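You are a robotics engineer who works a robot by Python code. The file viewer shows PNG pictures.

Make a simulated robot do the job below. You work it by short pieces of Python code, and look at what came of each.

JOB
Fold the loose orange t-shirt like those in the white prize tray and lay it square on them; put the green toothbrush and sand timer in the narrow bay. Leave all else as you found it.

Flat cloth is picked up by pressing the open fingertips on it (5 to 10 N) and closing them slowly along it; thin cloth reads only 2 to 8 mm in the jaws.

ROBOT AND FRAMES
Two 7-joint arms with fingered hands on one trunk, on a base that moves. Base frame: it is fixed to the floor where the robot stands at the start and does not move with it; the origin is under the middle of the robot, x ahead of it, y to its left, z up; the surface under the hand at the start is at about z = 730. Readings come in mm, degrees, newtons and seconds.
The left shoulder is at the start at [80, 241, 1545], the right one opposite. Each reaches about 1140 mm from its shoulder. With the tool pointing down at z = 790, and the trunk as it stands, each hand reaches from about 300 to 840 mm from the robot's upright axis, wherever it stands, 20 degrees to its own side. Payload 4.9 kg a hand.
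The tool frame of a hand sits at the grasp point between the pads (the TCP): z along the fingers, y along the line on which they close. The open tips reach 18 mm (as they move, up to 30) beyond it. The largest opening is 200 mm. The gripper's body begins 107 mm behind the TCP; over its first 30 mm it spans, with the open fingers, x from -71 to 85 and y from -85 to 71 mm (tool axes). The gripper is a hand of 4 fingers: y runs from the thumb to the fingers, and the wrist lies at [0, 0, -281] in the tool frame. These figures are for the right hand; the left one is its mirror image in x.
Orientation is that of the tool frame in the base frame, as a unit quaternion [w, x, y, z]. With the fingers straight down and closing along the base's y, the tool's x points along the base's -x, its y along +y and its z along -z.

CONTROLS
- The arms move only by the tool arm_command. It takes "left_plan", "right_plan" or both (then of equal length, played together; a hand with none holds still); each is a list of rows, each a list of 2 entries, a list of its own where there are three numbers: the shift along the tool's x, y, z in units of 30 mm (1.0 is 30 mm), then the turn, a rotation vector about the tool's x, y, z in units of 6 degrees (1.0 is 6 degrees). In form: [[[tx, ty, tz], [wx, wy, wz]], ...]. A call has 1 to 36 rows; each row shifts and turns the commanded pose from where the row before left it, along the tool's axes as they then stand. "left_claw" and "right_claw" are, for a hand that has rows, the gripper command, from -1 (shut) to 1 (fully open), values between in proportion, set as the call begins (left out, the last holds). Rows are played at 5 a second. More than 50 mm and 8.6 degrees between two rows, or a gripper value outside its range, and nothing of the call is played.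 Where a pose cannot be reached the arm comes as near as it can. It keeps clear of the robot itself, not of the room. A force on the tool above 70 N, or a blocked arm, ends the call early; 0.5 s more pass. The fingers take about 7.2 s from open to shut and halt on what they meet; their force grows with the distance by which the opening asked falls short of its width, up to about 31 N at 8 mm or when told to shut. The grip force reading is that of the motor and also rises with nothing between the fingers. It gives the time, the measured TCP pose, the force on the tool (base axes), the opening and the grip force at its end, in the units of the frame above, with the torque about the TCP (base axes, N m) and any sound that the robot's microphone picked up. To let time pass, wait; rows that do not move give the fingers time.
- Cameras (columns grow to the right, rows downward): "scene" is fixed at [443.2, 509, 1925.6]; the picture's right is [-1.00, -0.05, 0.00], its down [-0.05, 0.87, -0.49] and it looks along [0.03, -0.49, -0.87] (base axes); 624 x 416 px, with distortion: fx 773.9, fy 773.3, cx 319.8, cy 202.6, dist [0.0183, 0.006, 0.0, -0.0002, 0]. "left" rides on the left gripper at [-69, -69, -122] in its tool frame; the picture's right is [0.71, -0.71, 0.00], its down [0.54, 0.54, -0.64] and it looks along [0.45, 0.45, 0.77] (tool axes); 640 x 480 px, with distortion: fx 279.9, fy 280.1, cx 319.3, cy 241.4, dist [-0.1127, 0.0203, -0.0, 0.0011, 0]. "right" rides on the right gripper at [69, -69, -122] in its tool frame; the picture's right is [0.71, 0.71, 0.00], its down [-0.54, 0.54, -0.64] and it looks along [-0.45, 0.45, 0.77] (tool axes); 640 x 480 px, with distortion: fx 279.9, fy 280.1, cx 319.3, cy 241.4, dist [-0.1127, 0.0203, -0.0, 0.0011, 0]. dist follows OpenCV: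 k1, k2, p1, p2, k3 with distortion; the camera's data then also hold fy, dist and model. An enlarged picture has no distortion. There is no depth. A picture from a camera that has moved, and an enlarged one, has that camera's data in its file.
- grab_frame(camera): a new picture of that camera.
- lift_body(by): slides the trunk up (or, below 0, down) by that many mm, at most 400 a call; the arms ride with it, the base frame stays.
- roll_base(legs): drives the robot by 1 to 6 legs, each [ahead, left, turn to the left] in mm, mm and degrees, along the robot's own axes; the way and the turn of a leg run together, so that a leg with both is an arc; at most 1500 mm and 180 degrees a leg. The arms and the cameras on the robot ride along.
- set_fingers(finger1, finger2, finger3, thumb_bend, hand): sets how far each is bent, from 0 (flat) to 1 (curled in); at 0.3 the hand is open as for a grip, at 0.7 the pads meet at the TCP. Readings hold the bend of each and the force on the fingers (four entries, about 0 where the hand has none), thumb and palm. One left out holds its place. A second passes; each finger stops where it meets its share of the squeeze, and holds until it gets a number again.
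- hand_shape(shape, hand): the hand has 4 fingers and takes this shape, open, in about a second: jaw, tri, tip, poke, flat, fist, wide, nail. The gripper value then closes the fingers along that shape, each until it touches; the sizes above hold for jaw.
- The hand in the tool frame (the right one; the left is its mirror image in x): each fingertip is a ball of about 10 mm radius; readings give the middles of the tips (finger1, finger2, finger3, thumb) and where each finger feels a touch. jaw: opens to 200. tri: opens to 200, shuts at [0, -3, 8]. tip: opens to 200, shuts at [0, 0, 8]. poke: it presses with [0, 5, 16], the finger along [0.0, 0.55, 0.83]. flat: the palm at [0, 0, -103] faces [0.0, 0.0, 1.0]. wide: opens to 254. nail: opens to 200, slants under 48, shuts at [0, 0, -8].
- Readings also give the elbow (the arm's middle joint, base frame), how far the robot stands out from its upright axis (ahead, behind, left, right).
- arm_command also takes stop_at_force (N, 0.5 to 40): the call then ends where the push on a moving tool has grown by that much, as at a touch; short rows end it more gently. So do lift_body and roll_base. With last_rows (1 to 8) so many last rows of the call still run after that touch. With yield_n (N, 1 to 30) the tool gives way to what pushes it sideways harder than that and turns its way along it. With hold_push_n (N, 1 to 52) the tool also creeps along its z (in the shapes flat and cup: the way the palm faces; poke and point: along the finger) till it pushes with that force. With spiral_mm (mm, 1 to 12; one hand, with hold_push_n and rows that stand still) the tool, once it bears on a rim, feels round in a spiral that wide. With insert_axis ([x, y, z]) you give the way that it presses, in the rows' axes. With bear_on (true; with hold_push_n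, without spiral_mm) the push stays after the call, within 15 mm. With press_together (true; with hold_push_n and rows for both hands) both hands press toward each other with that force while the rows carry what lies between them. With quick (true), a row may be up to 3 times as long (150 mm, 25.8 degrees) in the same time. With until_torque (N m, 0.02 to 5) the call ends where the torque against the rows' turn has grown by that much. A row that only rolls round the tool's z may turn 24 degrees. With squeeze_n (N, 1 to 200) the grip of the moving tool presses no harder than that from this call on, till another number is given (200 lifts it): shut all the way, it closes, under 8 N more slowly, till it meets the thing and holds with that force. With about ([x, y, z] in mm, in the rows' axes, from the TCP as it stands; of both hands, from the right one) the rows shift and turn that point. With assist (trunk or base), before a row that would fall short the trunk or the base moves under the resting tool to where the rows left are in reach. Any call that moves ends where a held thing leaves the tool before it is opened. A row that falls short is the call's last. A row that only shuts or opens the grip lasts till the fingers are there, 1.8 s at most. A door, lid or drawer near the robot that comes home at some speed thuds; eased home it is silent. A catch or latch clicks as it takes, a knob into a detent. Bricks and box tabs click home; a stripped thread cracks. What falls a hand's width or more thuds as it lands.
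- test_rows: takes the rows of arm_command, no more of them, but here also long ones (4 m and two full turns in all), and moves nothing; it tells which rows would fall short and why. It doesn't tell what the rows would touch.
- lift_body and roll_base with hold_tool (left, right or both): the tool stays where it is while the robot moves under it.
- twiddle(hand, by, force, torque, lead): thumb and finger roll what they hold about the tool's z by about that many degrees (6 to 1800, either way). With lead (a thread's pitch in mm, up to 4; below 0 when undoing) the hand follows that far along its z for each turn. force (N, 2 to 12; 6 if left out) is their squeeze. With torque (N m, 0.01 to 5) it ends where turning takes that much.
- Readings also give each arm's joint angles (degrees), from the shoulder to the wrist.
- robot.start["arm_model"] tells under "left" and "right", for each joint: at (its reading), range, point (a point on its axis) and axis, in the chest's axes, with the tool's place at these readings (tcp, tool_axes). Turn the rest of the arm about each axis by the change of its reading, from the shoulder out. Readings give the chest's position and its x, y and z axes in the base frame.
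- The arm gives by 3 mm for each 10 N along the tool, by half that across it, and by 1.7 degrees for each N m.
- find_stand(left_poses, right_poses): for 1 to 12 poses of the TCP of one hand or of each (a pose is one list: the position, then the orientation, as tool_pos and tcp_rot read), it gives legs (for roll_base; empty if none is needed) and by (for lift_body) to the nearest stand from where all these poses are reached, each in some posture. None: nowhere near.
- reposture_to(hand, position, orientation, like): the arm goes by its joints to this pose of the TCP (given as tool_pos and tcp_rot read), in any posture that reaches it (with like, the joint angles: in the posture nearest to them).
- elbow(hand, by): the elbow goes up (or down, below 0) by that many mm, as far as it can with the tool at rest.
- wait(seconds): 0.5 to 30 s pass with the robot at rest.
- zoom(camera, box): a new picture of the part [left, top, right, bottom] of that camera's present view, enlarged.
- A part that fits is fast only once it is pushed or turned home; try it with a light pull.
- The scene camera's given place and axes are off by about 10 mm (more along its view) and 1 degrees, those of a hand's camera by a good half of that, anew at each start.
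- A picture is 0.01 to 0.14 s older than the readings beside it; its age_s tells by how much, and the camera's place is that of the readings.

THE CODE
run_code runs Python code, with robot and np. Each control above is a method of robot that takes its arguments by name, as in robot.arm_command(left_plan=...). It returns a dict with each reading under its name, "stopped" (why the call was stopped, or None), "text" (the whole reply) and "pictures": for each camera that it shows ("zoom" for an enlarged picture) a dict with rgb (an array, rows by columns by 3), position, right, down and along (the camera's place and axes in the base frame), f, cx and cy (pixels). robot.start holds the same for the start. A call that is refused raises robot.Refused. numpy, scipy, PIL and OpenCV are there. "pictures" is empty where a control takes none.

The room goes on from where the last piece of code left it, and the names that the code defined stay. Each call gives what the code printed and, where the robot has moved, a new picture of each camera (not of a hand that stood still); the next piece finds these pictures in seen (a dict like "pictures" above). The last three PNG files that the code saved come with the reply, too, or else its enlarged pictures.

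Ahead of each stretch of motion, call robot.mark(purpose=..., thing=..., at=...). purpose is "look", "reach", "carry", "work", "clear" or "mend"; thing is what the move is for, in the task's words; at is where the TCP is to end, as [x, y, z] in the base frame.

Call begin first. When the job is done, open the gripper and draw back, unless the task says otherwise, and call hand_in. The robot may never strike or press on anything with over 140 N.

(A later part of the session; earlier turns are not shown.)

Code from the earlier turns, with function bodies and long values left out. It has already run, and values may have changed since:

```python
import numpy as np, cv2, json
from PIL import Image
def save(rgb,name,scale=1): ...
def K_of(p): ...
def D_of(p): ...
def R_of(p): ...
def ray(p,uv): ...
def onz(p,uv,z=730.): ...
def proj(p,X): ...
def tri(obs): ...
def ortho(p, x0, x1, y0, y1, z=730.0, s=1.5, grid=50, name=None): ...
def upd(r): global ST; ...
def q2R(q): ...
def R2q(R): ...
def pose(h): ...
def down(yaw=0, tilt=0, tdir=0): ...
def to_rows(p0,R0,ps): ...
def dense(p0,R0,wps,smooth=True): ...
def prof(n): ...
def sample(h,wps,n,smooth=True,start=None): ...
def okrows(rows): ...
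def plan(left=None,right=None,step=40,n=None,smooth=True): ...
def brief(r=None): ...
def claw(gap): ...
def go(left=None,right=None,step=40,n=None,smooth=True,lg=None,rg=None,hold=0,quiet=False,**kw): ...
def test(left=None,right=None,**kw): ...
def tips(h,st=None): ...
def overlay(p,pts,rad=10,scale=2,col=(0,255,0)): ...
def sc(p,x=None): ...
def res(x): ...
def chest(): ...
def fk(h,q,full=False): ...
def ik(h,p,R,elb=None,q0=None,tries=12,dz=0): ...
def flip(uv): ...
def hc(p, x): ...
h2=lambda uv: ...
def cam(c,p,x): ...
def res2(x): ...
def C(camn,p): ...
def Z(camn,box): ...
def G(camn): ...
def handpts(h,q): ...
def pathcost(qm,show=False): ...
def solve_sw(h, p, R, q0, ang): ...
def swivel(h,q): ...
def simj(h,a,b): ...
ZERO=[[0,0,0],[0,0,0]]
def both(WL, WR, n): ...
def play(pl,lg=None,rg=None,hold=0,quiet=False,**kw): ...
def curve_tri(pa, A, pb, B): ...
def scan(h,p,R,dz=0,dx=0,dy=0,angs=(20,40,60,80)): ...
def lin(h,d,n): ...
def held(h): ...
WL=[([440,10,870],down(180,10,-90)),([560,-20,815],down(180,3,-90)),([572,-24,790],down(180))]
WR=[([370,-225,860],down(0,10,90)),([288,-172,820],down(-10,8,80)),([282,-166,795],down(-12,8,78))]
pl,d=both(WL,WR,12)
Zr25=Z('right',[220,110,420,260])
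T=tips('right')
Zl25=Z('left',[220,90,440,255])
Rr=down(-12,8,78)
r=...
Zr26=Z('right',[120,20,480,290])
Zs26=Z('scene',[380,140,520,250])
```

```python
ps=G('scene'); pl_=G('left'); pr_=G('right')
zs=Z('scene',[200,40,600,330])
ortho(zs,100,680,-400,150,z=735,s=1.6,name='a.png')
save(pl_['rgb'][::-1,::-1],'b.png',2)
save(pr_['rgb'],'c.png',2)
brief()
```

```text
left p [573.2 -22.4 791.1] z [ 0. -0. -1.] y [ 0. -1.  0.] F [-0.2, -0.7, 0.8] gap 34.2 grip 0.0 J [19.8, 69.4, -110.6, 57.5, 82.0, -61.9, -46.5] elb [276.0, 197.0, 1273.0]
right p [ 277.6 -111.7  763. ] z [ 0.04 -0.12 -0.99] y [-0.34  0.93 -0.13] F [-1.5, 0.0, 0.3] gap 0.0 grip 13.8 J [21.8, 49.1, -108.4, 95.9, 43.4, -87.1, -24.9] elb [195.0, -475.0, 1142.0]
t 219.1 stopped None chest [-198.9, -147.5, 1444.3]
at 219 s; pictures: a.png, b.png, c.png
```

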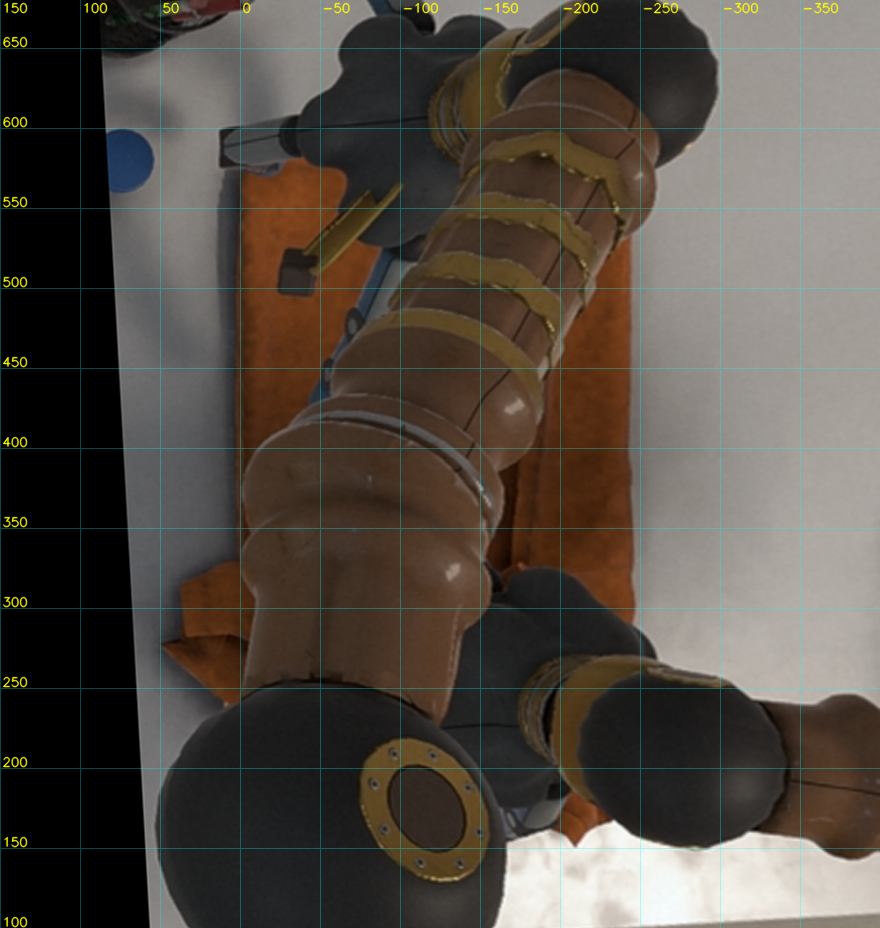

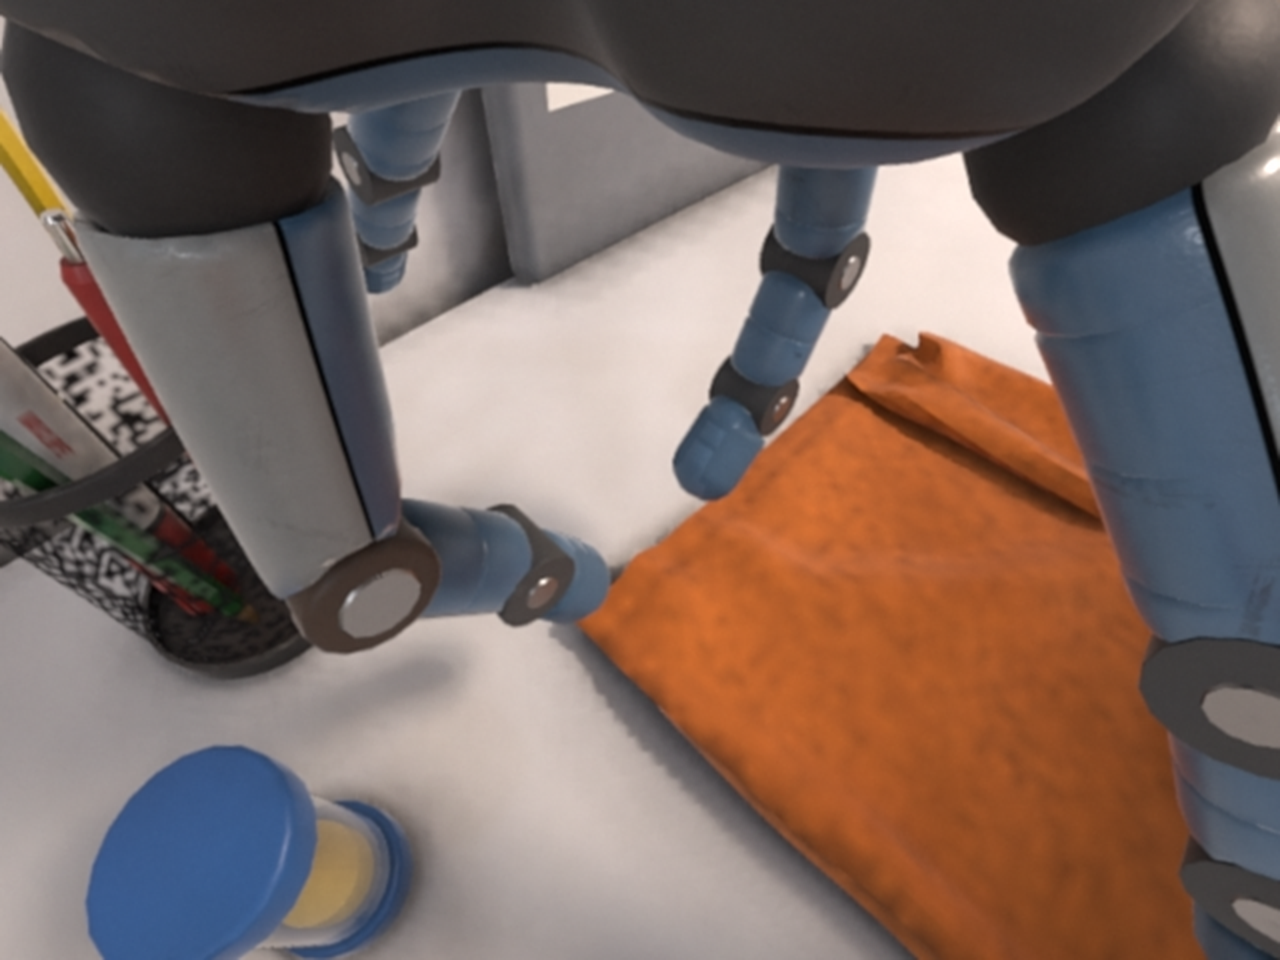

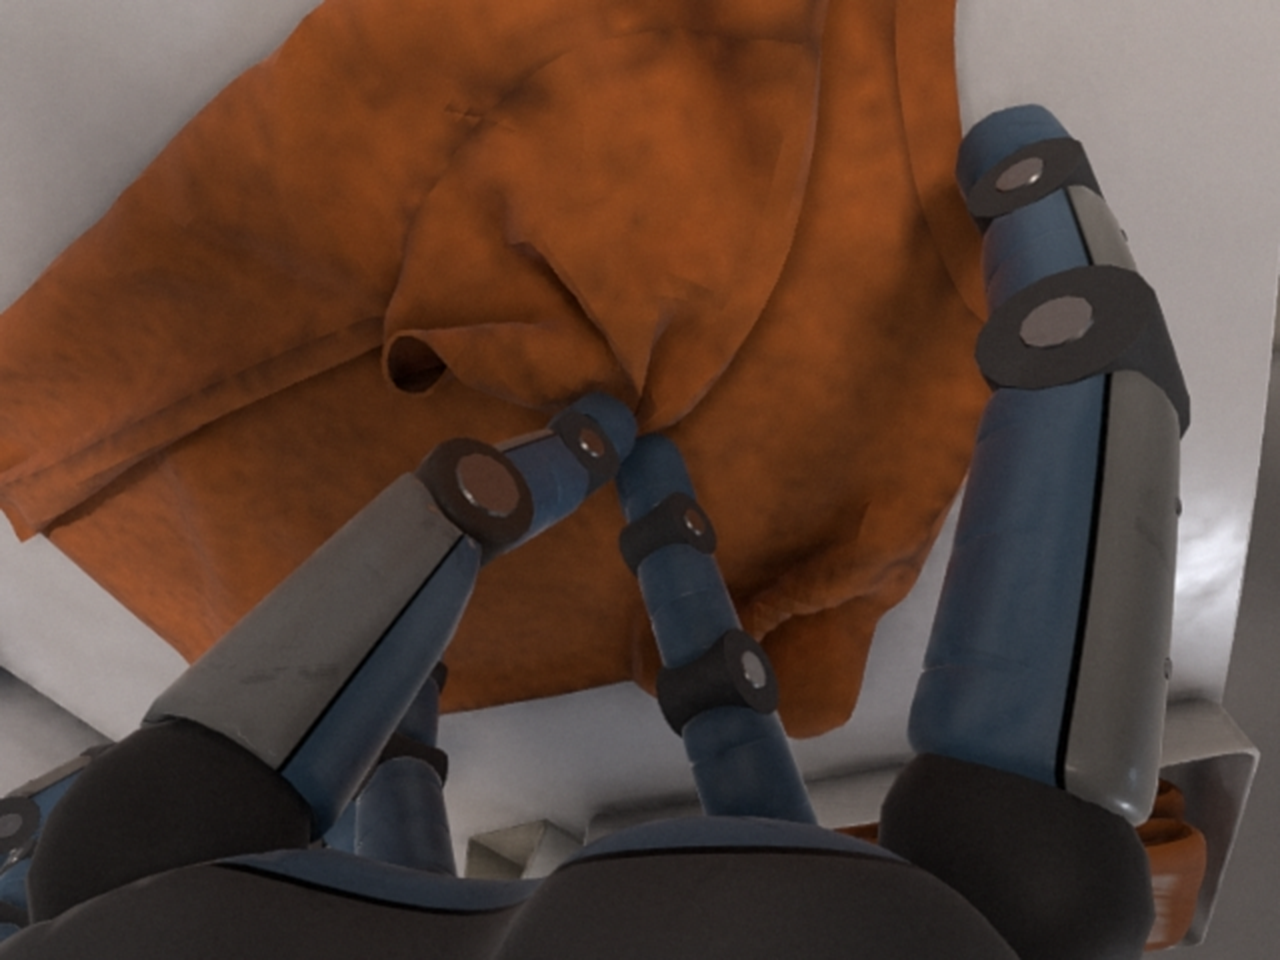

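```python
p,R=pose('right')
R1=down(10,8,-70)
test(right=[(p+[0,16,1],R),(p+[0,40,14],R),(np.array([280,-20,800.]),down(10,5,0)),(np.array([278,25,805.]),down(0,0,0))])
for yaw in(-20,0,20):
  for t in((0,0),(15,90),(15,45)):
    print(yaw,t,scan('right',[278,40,750],down(yaw,*t)))
```

```text
7 rows: every row is in reach
right fingertips at the last pose, as now bent (base frame): [[162.0, 25.0, 798.0], [277.0, 34.0, 793.0], [393.0, 24.0, 799.0], [277.0, 16.0, 793.0]]
-20 (0, 0) [(20, 21, 6), (40, 26, 6), (60, 35, 6), (80, 41, 3)]
-20 (15, 90) [(20, 32, 6), (40, 39, 6), (60, 48, 3), (80, 36, 3)]
-20 (15, 45) [(20, 34, 6), (40, 38, 6), (60, 44, 3), (80, 33, 3)]
0 (0, 0) [(20, 21, 6), (40, 26, 6), (60, 35, 6), (80, 41, 3)]
0 (15, 90) [(20, 32, 6), (40, 39, 6), (60, 48, 3), (80, 36, 3)]
0 (15, 45) [(20, 34, 6), (40, 38, 6), (60, 44, 3), (80, 33, 3)]
20 (0, 0) [(20, 21, 6), (40, 26, 6), (60, 35, 6), (80, 41, 3)]
20 (15, 90) [(20, 32, 6), (40, 39, 6), (60, 48, 3), (80, 36, 3)]
20 (15, 45) [(20, 34, 6), (40, 38, 6), (60, 44, 3), (80, 33, 3)]
at 219 s; pictures: scene
```

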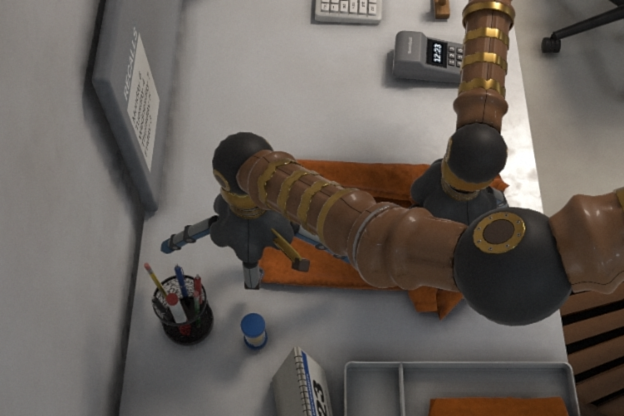

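```python
robot.mark(purpose='clear',thing='right sleeve of the orange t-shirt',at=[278,-70,780])
p,R=pose('right')
r=go(right=[(p+[0,16,1],R)],n=5,rg=34,hold=1,quiet=True)
print(held('right'))
robot.mark(purpose='reach',thing='left sleeve of the orange t-shirt',at=[272,30,800])
r=go(right=[(p+[-3,42,16],R),(np.array([255,-30,805.]),down(22,5,0)),(np.array([272,30,800.]),down(25,0,0))],n=10)
pr_=G('right')
save(pr_['rgb'],'c.png',2)
ortho(pr_,130,450,-280,130,z=738,s=2.2,name='a.png')
```

```text
(53.9, [-0.0, 27.0, 8.0], [-1.0, -27.0, 8.0], 0.0)
left p [573.2 -22.  791. ] z [ 0. -0. -1.] y [ 0. -1.  0.] F [-0.5, -0.4, 0.6] gap 34.2 grip 0.1 J [19.7, 69.3, -110.6, 57.3, 82.0, -61.8, -46.5] elb [276.0, 196.0, 1274.0]
right p [272.3  30.4 800.4] z [-0. -0. -1.] y [-0.42  0.91  0.  ] F [1.6, -0.9, 1.2] gap 34.6 grip 0.0 J [4.9, 49.2, -95.2, 87.5, 49.1, -84.4, -28.1] elb [212.0, -376.0, 1151.0]
t 223.0 stopped None chest [-198.8, -146.7, 1445.4]
  > right joints allow a turn about the tool's z of: [230.0, -160.0]
at 223 s; pictures: scene, right, c.png, a.png
```

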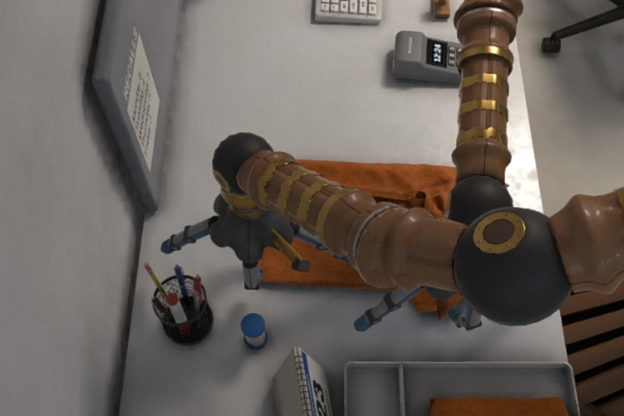

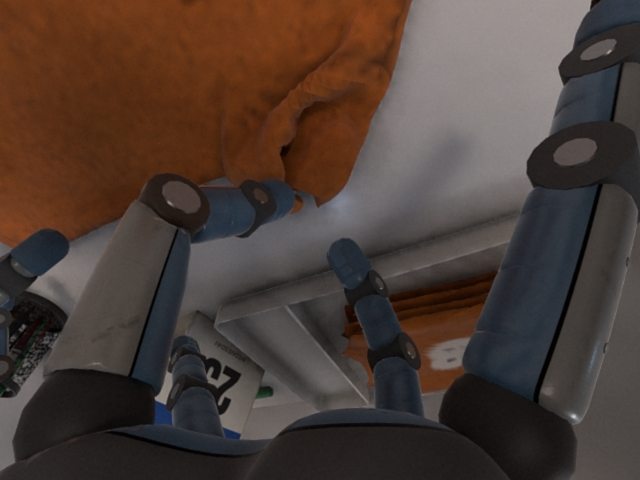

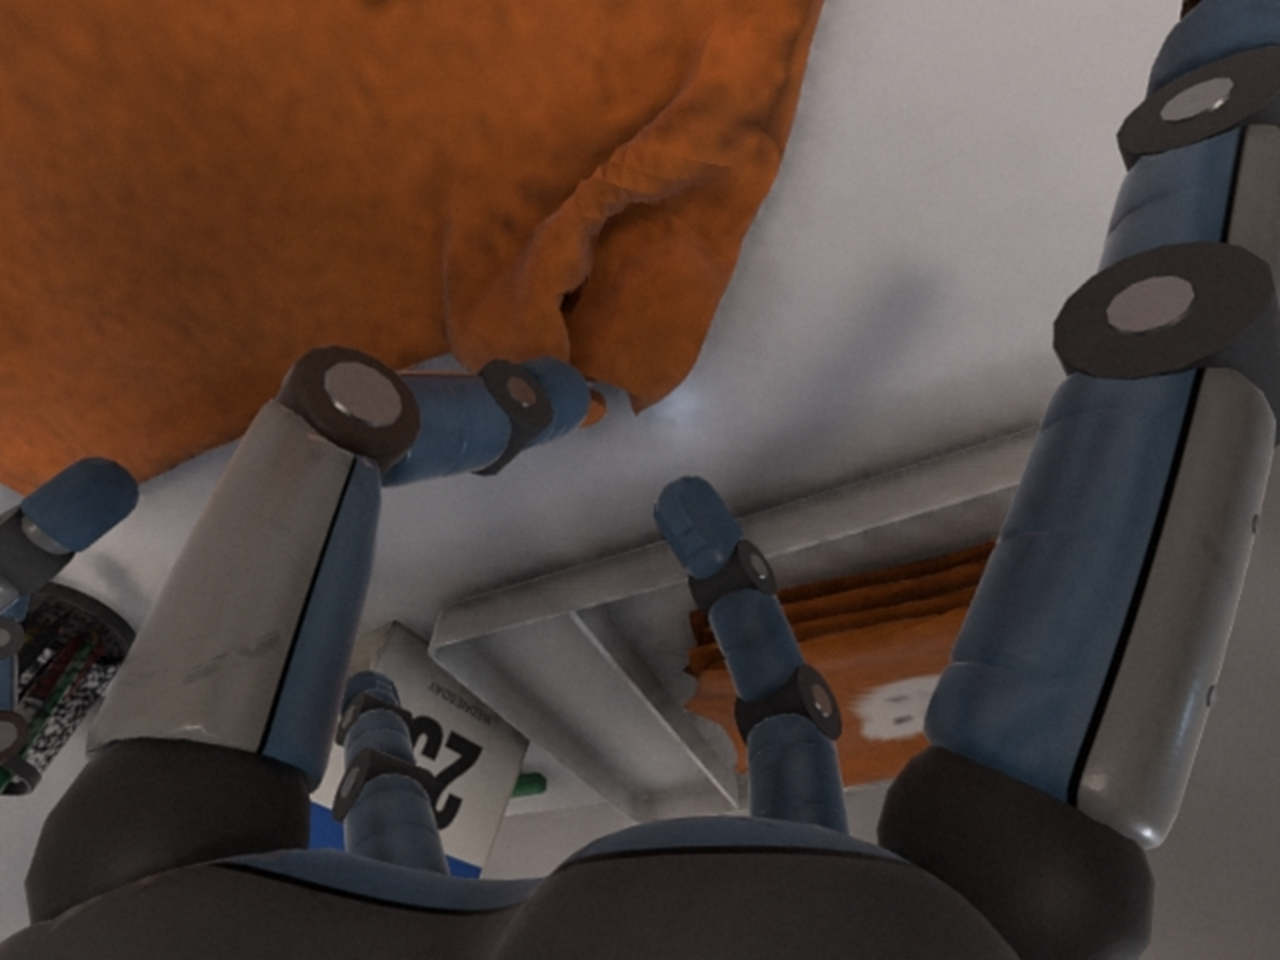

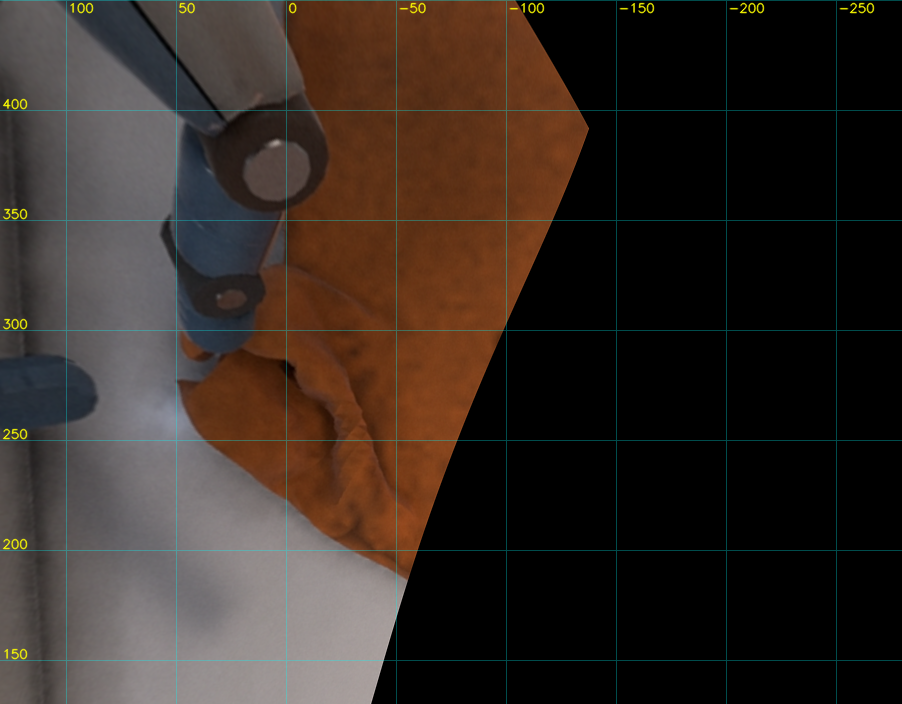

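```python
zr=Z('right',[200,30,420,250]); save(zr['rgb'],'a.png',1.5); print(zr['rgb'].shape)
zs=Z('scene',[380,140,540,340]); save(zs['rgb'],'b.png',1.5)
zl=G('left'); 
ortho(zs,130,450,-280,130,z=738,s=2.2,name='c.png')
```

```text
(480, 640, 3)
at 223 s; pictures: a.png, b.png, c.png
```

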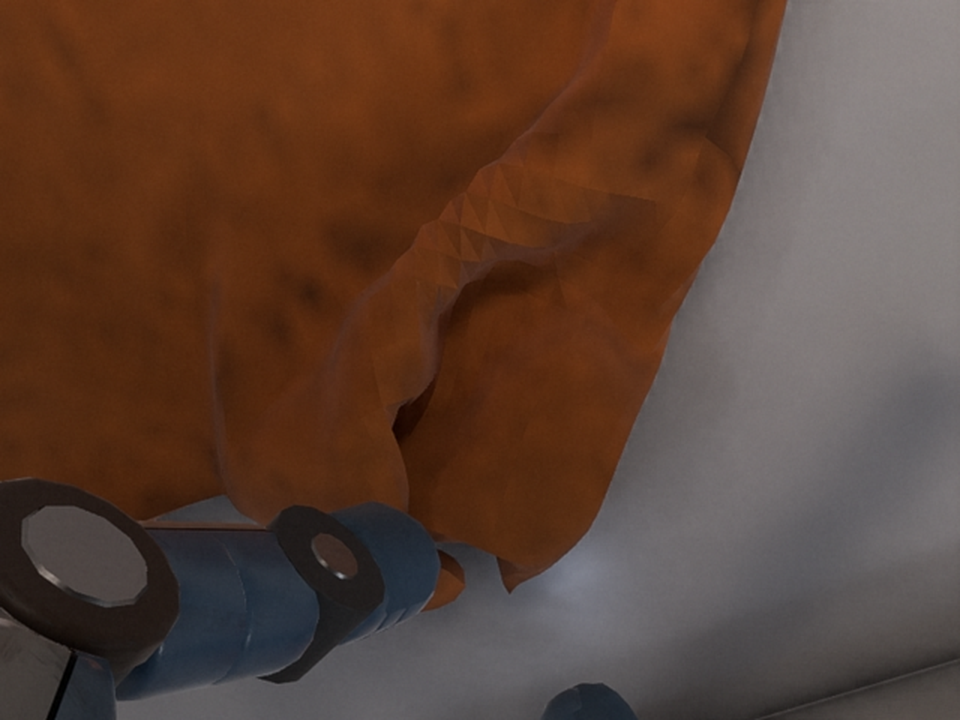

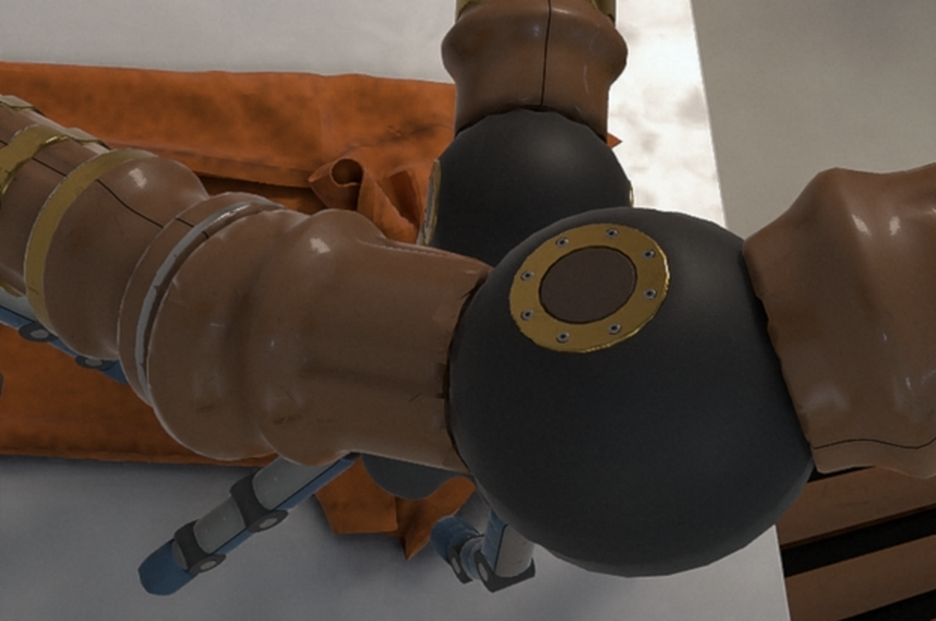

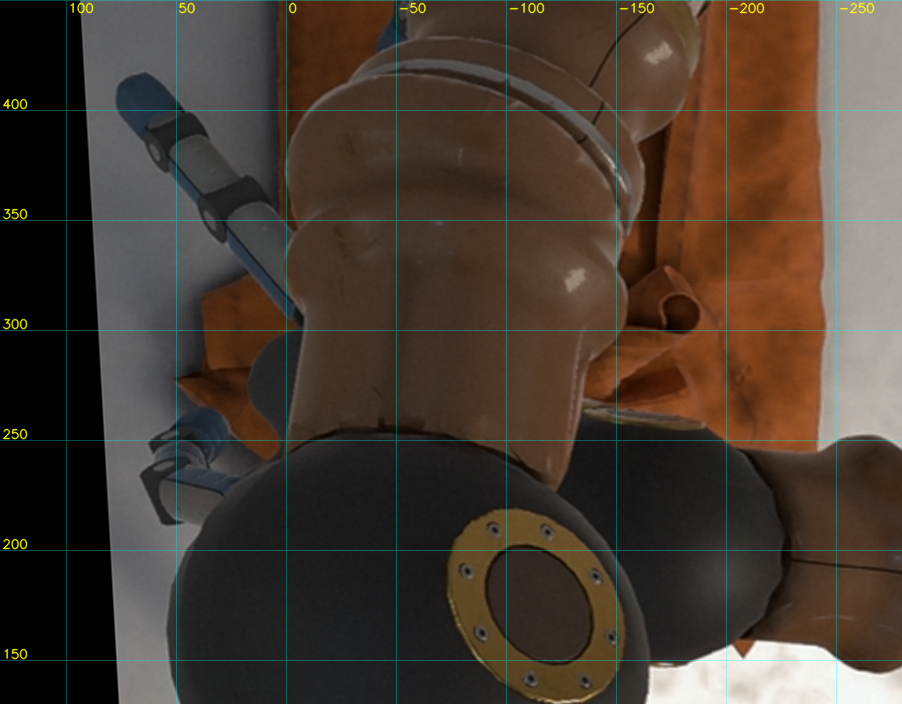

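```python
pl_=G('left')
p,R=pose('left')
def ray(pic,uv):
    a=onz(pic,uv,700.); o=np.array(pic['position']); d=np.array(a)-o; return o,d/np.linalg.norm(d)
def on_tool_plane(h,pic,uv,xt):
    p,R=pose(h);o,d=ray(pic,uv);ot=R.inv().apply(o-p);dt=R.inv().apply(d);t=(xt-ot[0])/dt[0];return ot+t*dt
for nm,uv in dict(mid=(378,603),dist=(543,588),outer=(295,610),base=(230,240),baseout=(75,230)).items():
    print(nm,[on_tool_plane('left',pl_,flip(uv),xt).round() for xt in(-12,0)])
print(onz(pl_,flip((580,622)),741),onz(pl_,flip((580,622)),735))
print(onz(pl_,flip((200,860)),793),onz(pl_,flip((300,790)),793))
ortho(pl_,400,700,-300,150,z=737,s=2,name='a.png')
```

```text
Traceback (most recent call last):
  File "code83", line 5, in ray
    a=onz(pic,uv,700.); o=np.array(pic['position']); d=np.array(a)-o; return o,d/np.linalg.norm(d)
  File "code2", line 14, in onz
    d=ray(p,uv); o=np.array(p['position'],float)
  File "code83", line 5, in ray
    a=onz(pic,uv,700.); o=np.array(pic['position']); d=np.array(a)-o; return o,d/np.linalg.norm(d)
  File "code2", line 14, in onz
    d=ray(p,uv); o=np.array(p['position'],float)
RecursionError: maximum recursion depth exceeded
at 223 s; pictures: none, as the robot has not moved
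```

```python
def ray(p,uv):
    uv=np.array(uv,float).reshape(-1,1,2)
    n=cv2.undistortPointsIter(uv,K_of(p),D_of(p),None,None,(cv2.TERM_CRITERIA_COUNT|cv2.TERM_CRITERIA_EPS,100,1e-9)).reshape(-1,2)
    d=np.c_[n,np.ones(len(n))]@R_of(p)
    return d/np.linalg.norm(d,axis=1,keepdims=True)
def on_tool_plane(h,pic,uv,xt):
    p,R=pose(h);o=np.array(pic['position']);d=ray(pic,uv)[0];ot=R.inv().apply(o-p);dt=R.inv().apply(d);t=(xt-ot[0])/dt[0];return ot+t*dt
pl_=G('left')
for nm,uv in dict(mid=(378,603),dist=(543,588),outer=(295,610),base=(230,240),baseout=(75,230)).items():
    print(nm,[on_tool_plane('left',pl_,flip(uv),xt).round() for xt in(-12,0)])
print(onz(pl_,flip((580,622)),741),onz(pl_,flip((580,622)),735))
print(onz(pl_,flip((200,860)),793),onz(pl_,flip((300,790)),793))
ortho(pl_,400,700,-300,150,z=737,s=2,name='a.png')
```

```text
mid [array([-12., -66., -54.]), array([  0., -66., -37.])]
dist [array([-12., -42., -27.]), array([  0., -36.,  -3.])]
outer [array([-12., -74., -63.]), array([  0., -76., -48.])]
base [array([ -12.,  -59., -103.]), array([  0., -58., -98.])]
baseout [array([ -12.,  -67., -107.]), array([   0.,  -68., -103.])]
[[5.82094943e+02 4.20077784e-01 7.41000000e+02]] [[584.53567685  -1.08023515 735.        ]]
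[[574.13533901  98.63163344 793.        ]] [[572.4777746   77.77192769 793.        ]]
at 223 s; pictures: a.png
```

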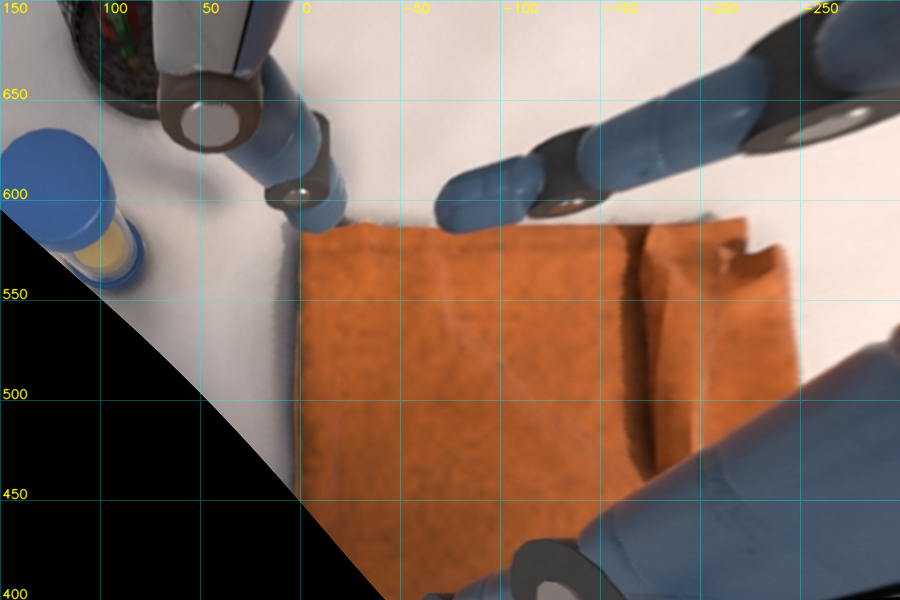

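```python
RL=down(180);RR=down(25)
robot.mark(purpose='reach',thing='left hem corner and left sleeve of the orange t-shirt',at=[571,-11,750])
r=go(left=[(np.array([571,-11,775.]),RL),(np.array([571,-11,753.]),RL)],right=[(np.array([260,30,778.]),RR),(np.array([260,30,753.]),RR)],n=7,quiet=True)
r=upd(robot.arm_command(left_plan=[ZERO]*4,right_plan=[ZERO]*4,hold_push_n=7)); brief(r)
pl_=G('left');pr_=G('right')
save(pl_['rgb'][::-1,::-1],'b.png',2);save(pr_['rgb'],'c.png',2)
```

```text
left p [571.  -12.9 749.6] z [ 0.  0. -1.] y [ 0. -1.  0.] F [-0.7, 0.5, 7.0] gap 34.9 grip 0.0 J [17.7, 66.1, -111.2, 50.8, 82.7, -59.1, -50.3] elb [269.0, 179.0, 1249.0]
right p [260.   28.9 750.2] z [ 0.01 -0.   -1.  ] y [-0.42  0.91 -0.01] F [-0.6, -0.8, 5.9] gap 34.6 grip 0.1 J [3.7, 46.8, -97.5, 83.0, 46.8, -80.0, -28.4] elb [198.0, -369.0, 1134.0]
t 226.6 stopped None chest [-200.0, -147.2, 1444.2]
  > left joints allow a turn about the tool's z of: [120.0, -220.0]
  > right joints allow a turn about the tool's z of: [230.0, -160.0]
at 227 s; pictures: scene, right, left, b.png, c.png
```

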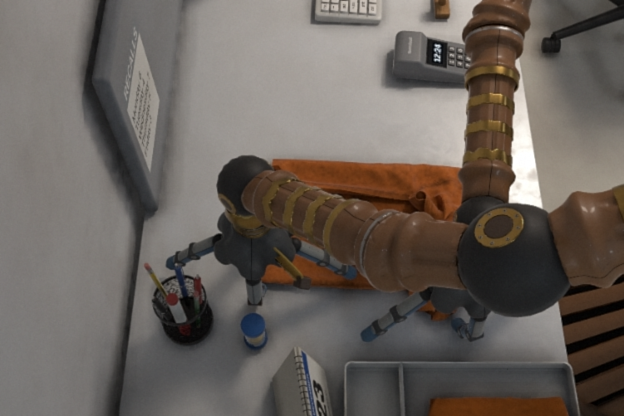

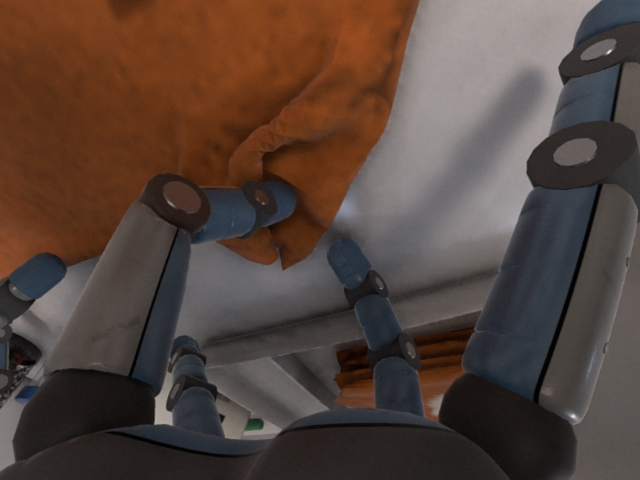

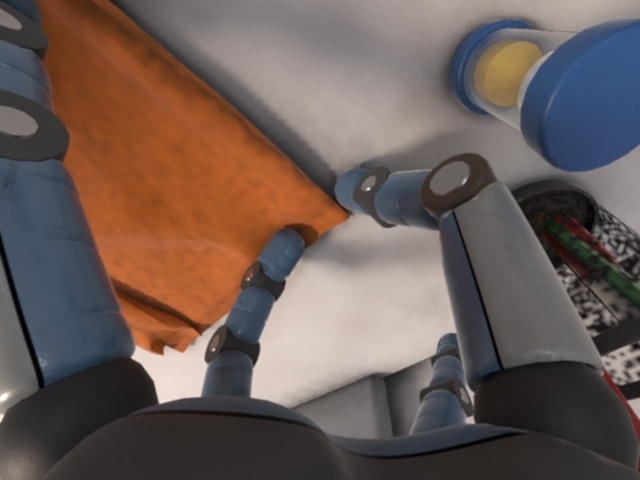

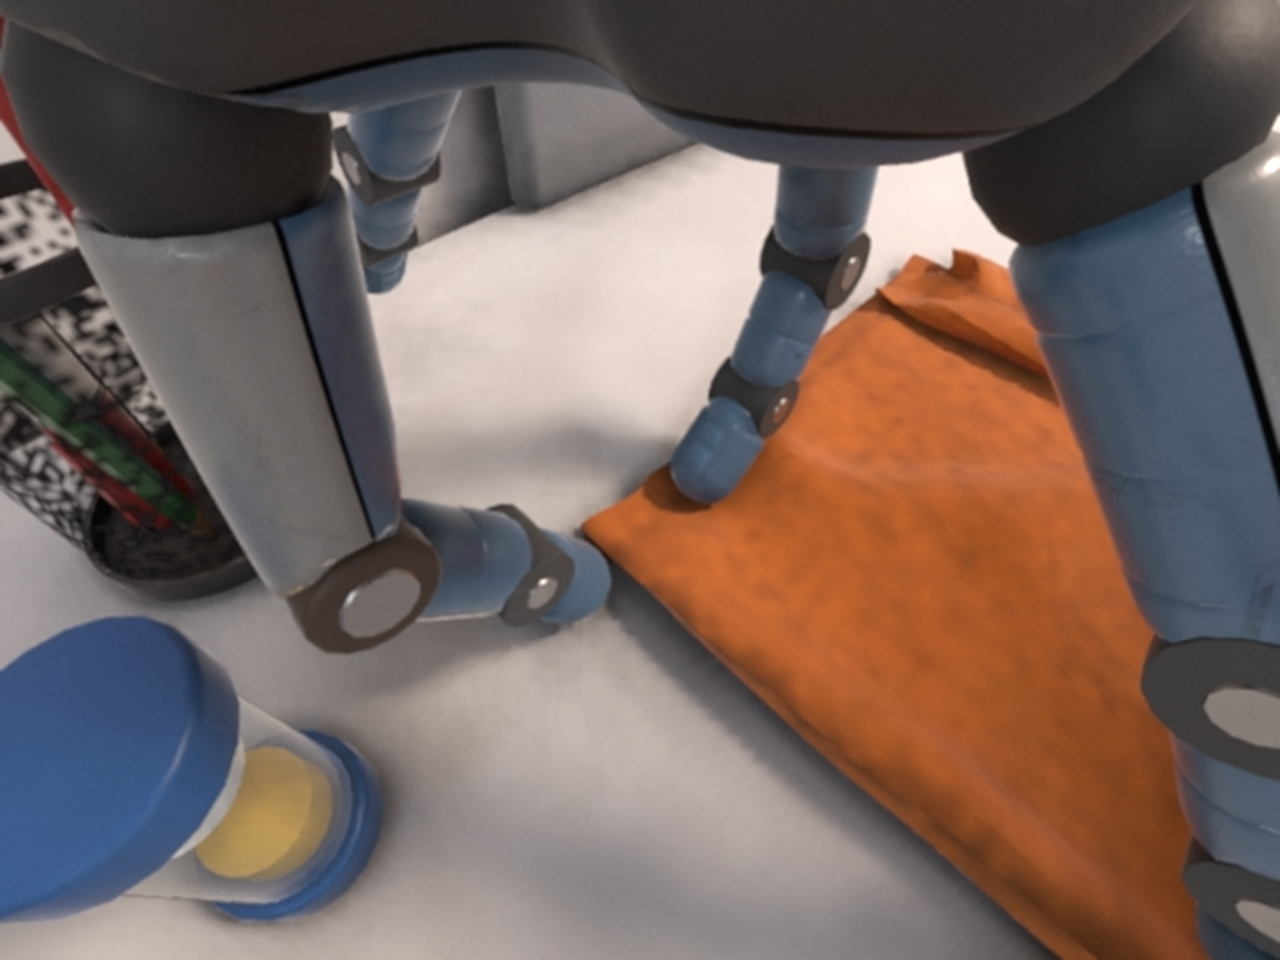

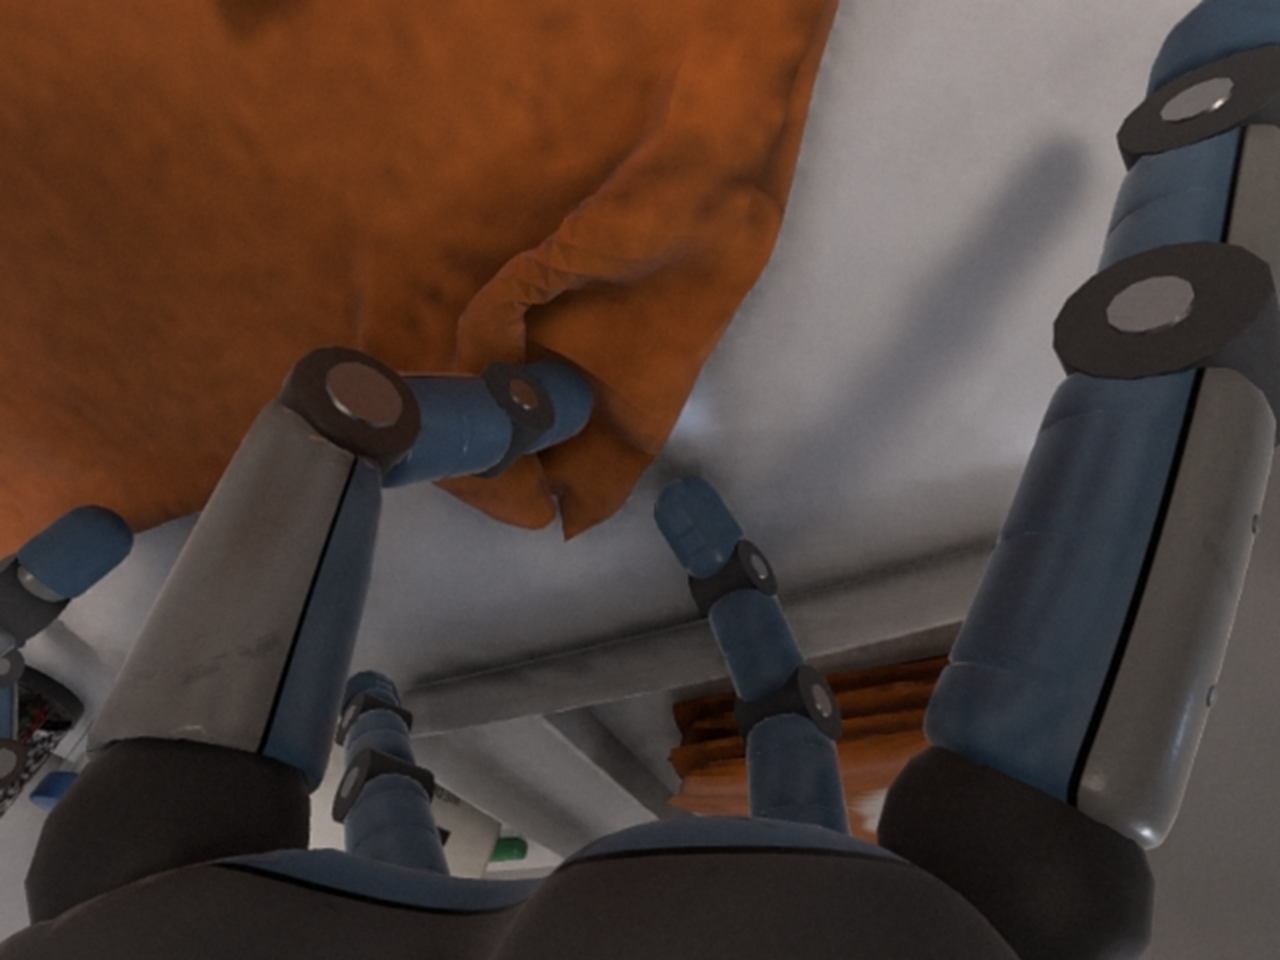

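```python
robot.mark(purpose='work',thing='left side of the orange t-shirt',at=[571,-25,750])
Lp=[[[0,2/30,0],[0,0,0]]]*6+[ZERO]*4
Rp=[[[0,-1.7/30,0],[0,0,0]]]*6+[ZERO]*4
r=upd(robot.arm_command(left_plan=Lp,right_plan=Rp,left_claw=-1,right_claw=-1,hold_push_n=7,squeeze_n=14)); brief(r)
print(held('left'),held('right'))
pl_=G('left');pr_=G('right')
save(pl_['rgb'][::-1,::-1],'b.png',2);save(pr_['rgb'],'c.png',2)
```

```text
left p [570.7 -23.3 750.2] z [-0.    0.01 -1.  ] y [ 0.   -1.   -0.01] F [-0.5, 0.8, 5.7] gap 0.0 grip 14.2 J [16.6, 66.0, -110.7, 50.4, 82.3, -59.5, -49.4] elb [270.0, 171.0, 1249.0]
right p [263.8  20.7 751.7] z [ 0. -0. -1.] y [-0.42  0.91 -0.  ] F [-0.6, -0.3, 7.3] gap 0.0 grip 14.5 J [5.3, 46.8, -97.9, 83.9, 46.8, -80.0, -29.1] elb [198.0, -378.0, 1134.0]
t 229.2 stopped None chest [-200.1, -147.2, 1444.1]
  > left joints allow a turn about the tool's z of: [120.0, -220.0]
  > right joints allow a turn about the tool's z of: [230.0, -160.0]
(18.9, [0.0, 10.0, 9.0], [-1.0, -9.0, 9.0], 14.2) (20.3, [1.0, 11.0, 10.0], [-0.0, -10.0, 9.0], 14.5)
at 229 s; pictures: scene, right, left, b.png, c.png
```

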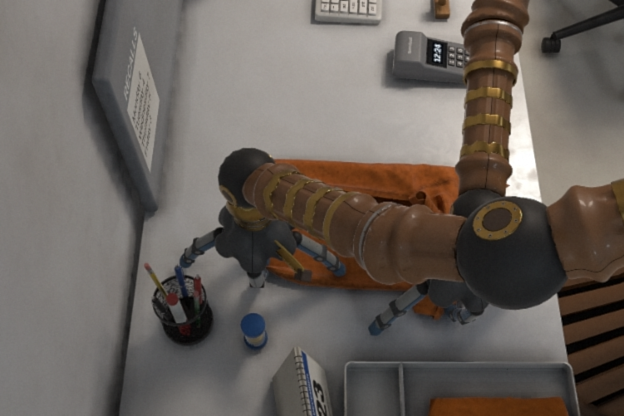

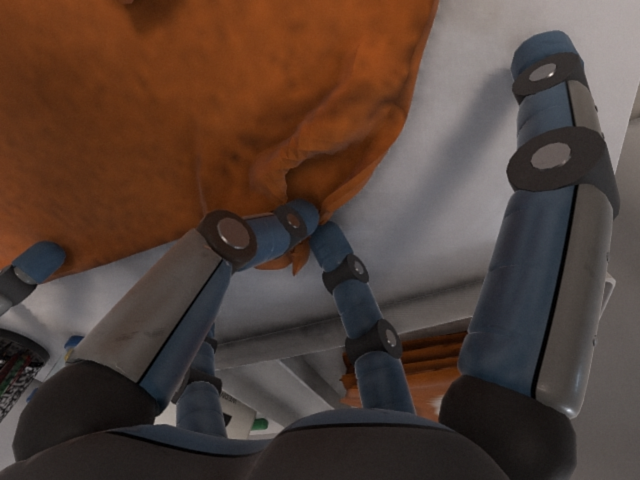

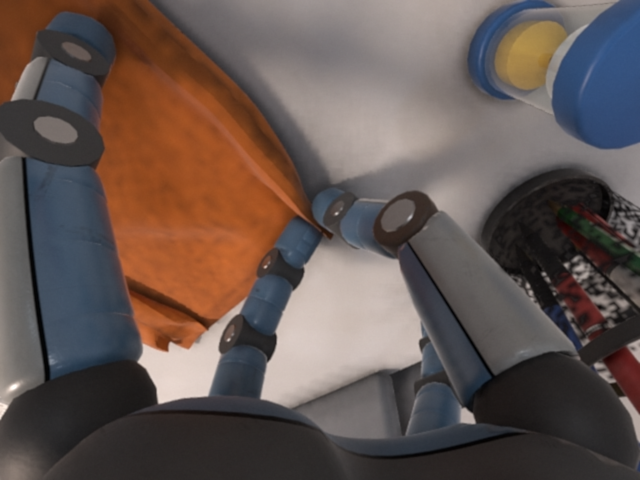

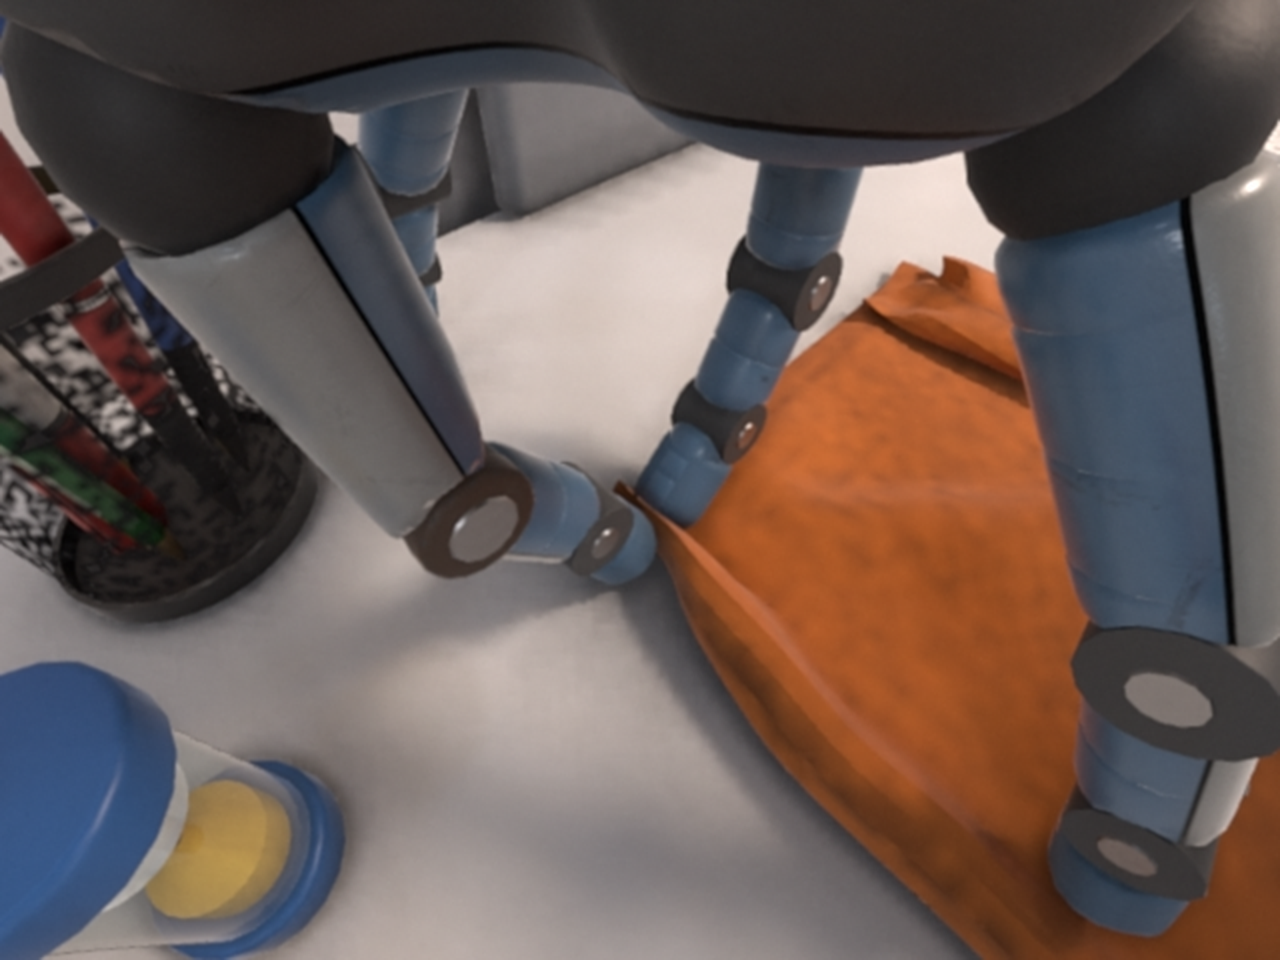

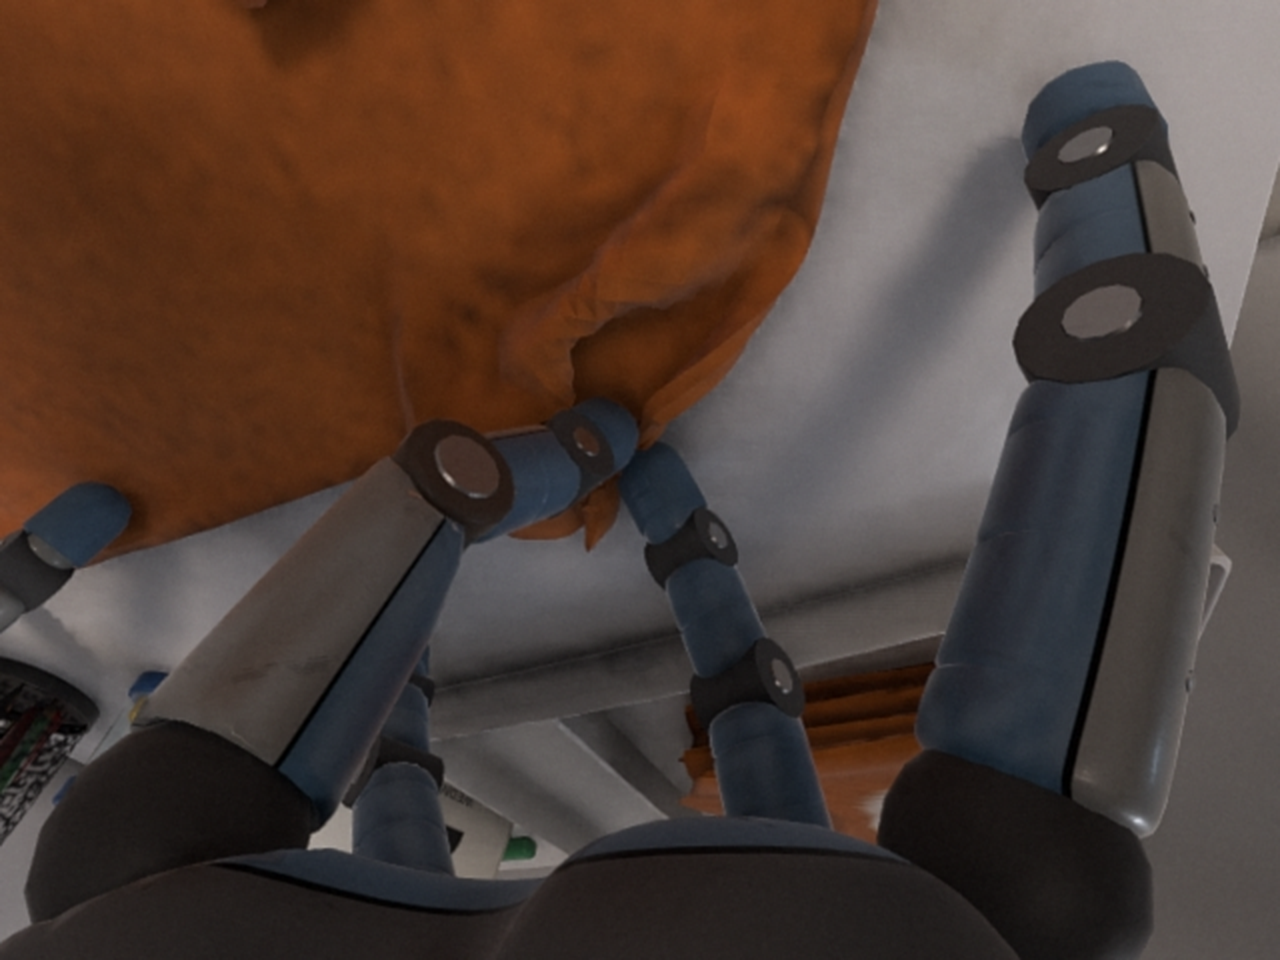

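```python
A=lambda *a:np.array(a,float)
WL=[(A(571,-24,772),down(180)),(A(571,-40,790),down(180,3,90)),(A(571,-69,798),down(180,8,90)),(A(571,-98,791),down(180,13,90)),(A(571,-114,776),down(180,16,90))]
WR=[(A(264,18,800),down(22)),(A(264,-12,840),down(12,3,90)),(A(264,-69,857),down(2,6,90)),(A(264,-122,840),down(-8,9,90)),(A(264,-153,805),down(-15,10,90))]
plF,d=both(WL,WR,22)
print(len(plF['left_plan']),d.round())
print(robot.test_rows(**plF)['text'])
print(scan('left',[571,-135,760],down(180,16,90)),scan('right',[264,-175,770],down(-15,10,90)))
```

```text
22 [310. 310. 311. 311. 311. 312. 312. 312. 312. 312. 312. 313. 313. 313.
 312. 312. 312. 312. 311. 311. 311. 311.]
every row is in reach
left fingertips at the last pose, as now bent (base frame): [[446.0, -114.0, 772.0], [571.0, -123.0, 763.0], [695.0, -114.0, 772.0], [571.0, -103.0, 768.0]]
right fingertips at the last pose, as now bent (base frame): [[143.0, -122.0, 807.0], [268.0, -141.0, 794.0], [387.0, -185.0, 795.0], [263.0, -161.0, 792.0]]
[(20, -99, 4), (40, -99, 4), (60, -99, 4), (80, -99, 4)] [(20, 21, 6), (40, 29, 6), (60, 32, 3), (80, 25, 3)]
at 229 s; pictures: scene
```

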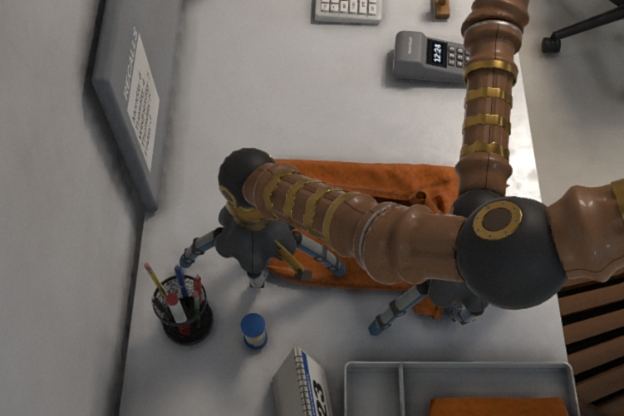

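```python
for t in((6,90),(10,90),(10,70),(14,70),(14,60)):
    print(t,scan('left',[571,-135,762],down(180,*t),angs=(40,60)),scan('left',[571,-155,775],down(180,*t),angs=(40,60)))
```

```text
(6, 90) [(40, 32, 4), (60, 32, 4)] [(40, 32, 4), (60, 32, 4)]
(10, 90) [(40, 27, 4), (60, 27, 4)] [(40, 26, 4), (60, 26, 4)]
(10, 70) [(40, 35, 6), (60, 37, 4)] [(40, 34, 6), (60, 36, 4)]
(14, 70) [(40, 35, 6), (60, 35, 4)] [(40, 34, 6), (60, 35, 4)]
(14, 60) [(40, 35, 6), (60, 38, 6)] [(40, 33, 6), (60, 37, 6)]
at 229 s; pictures: none, as the robot has not moved
```

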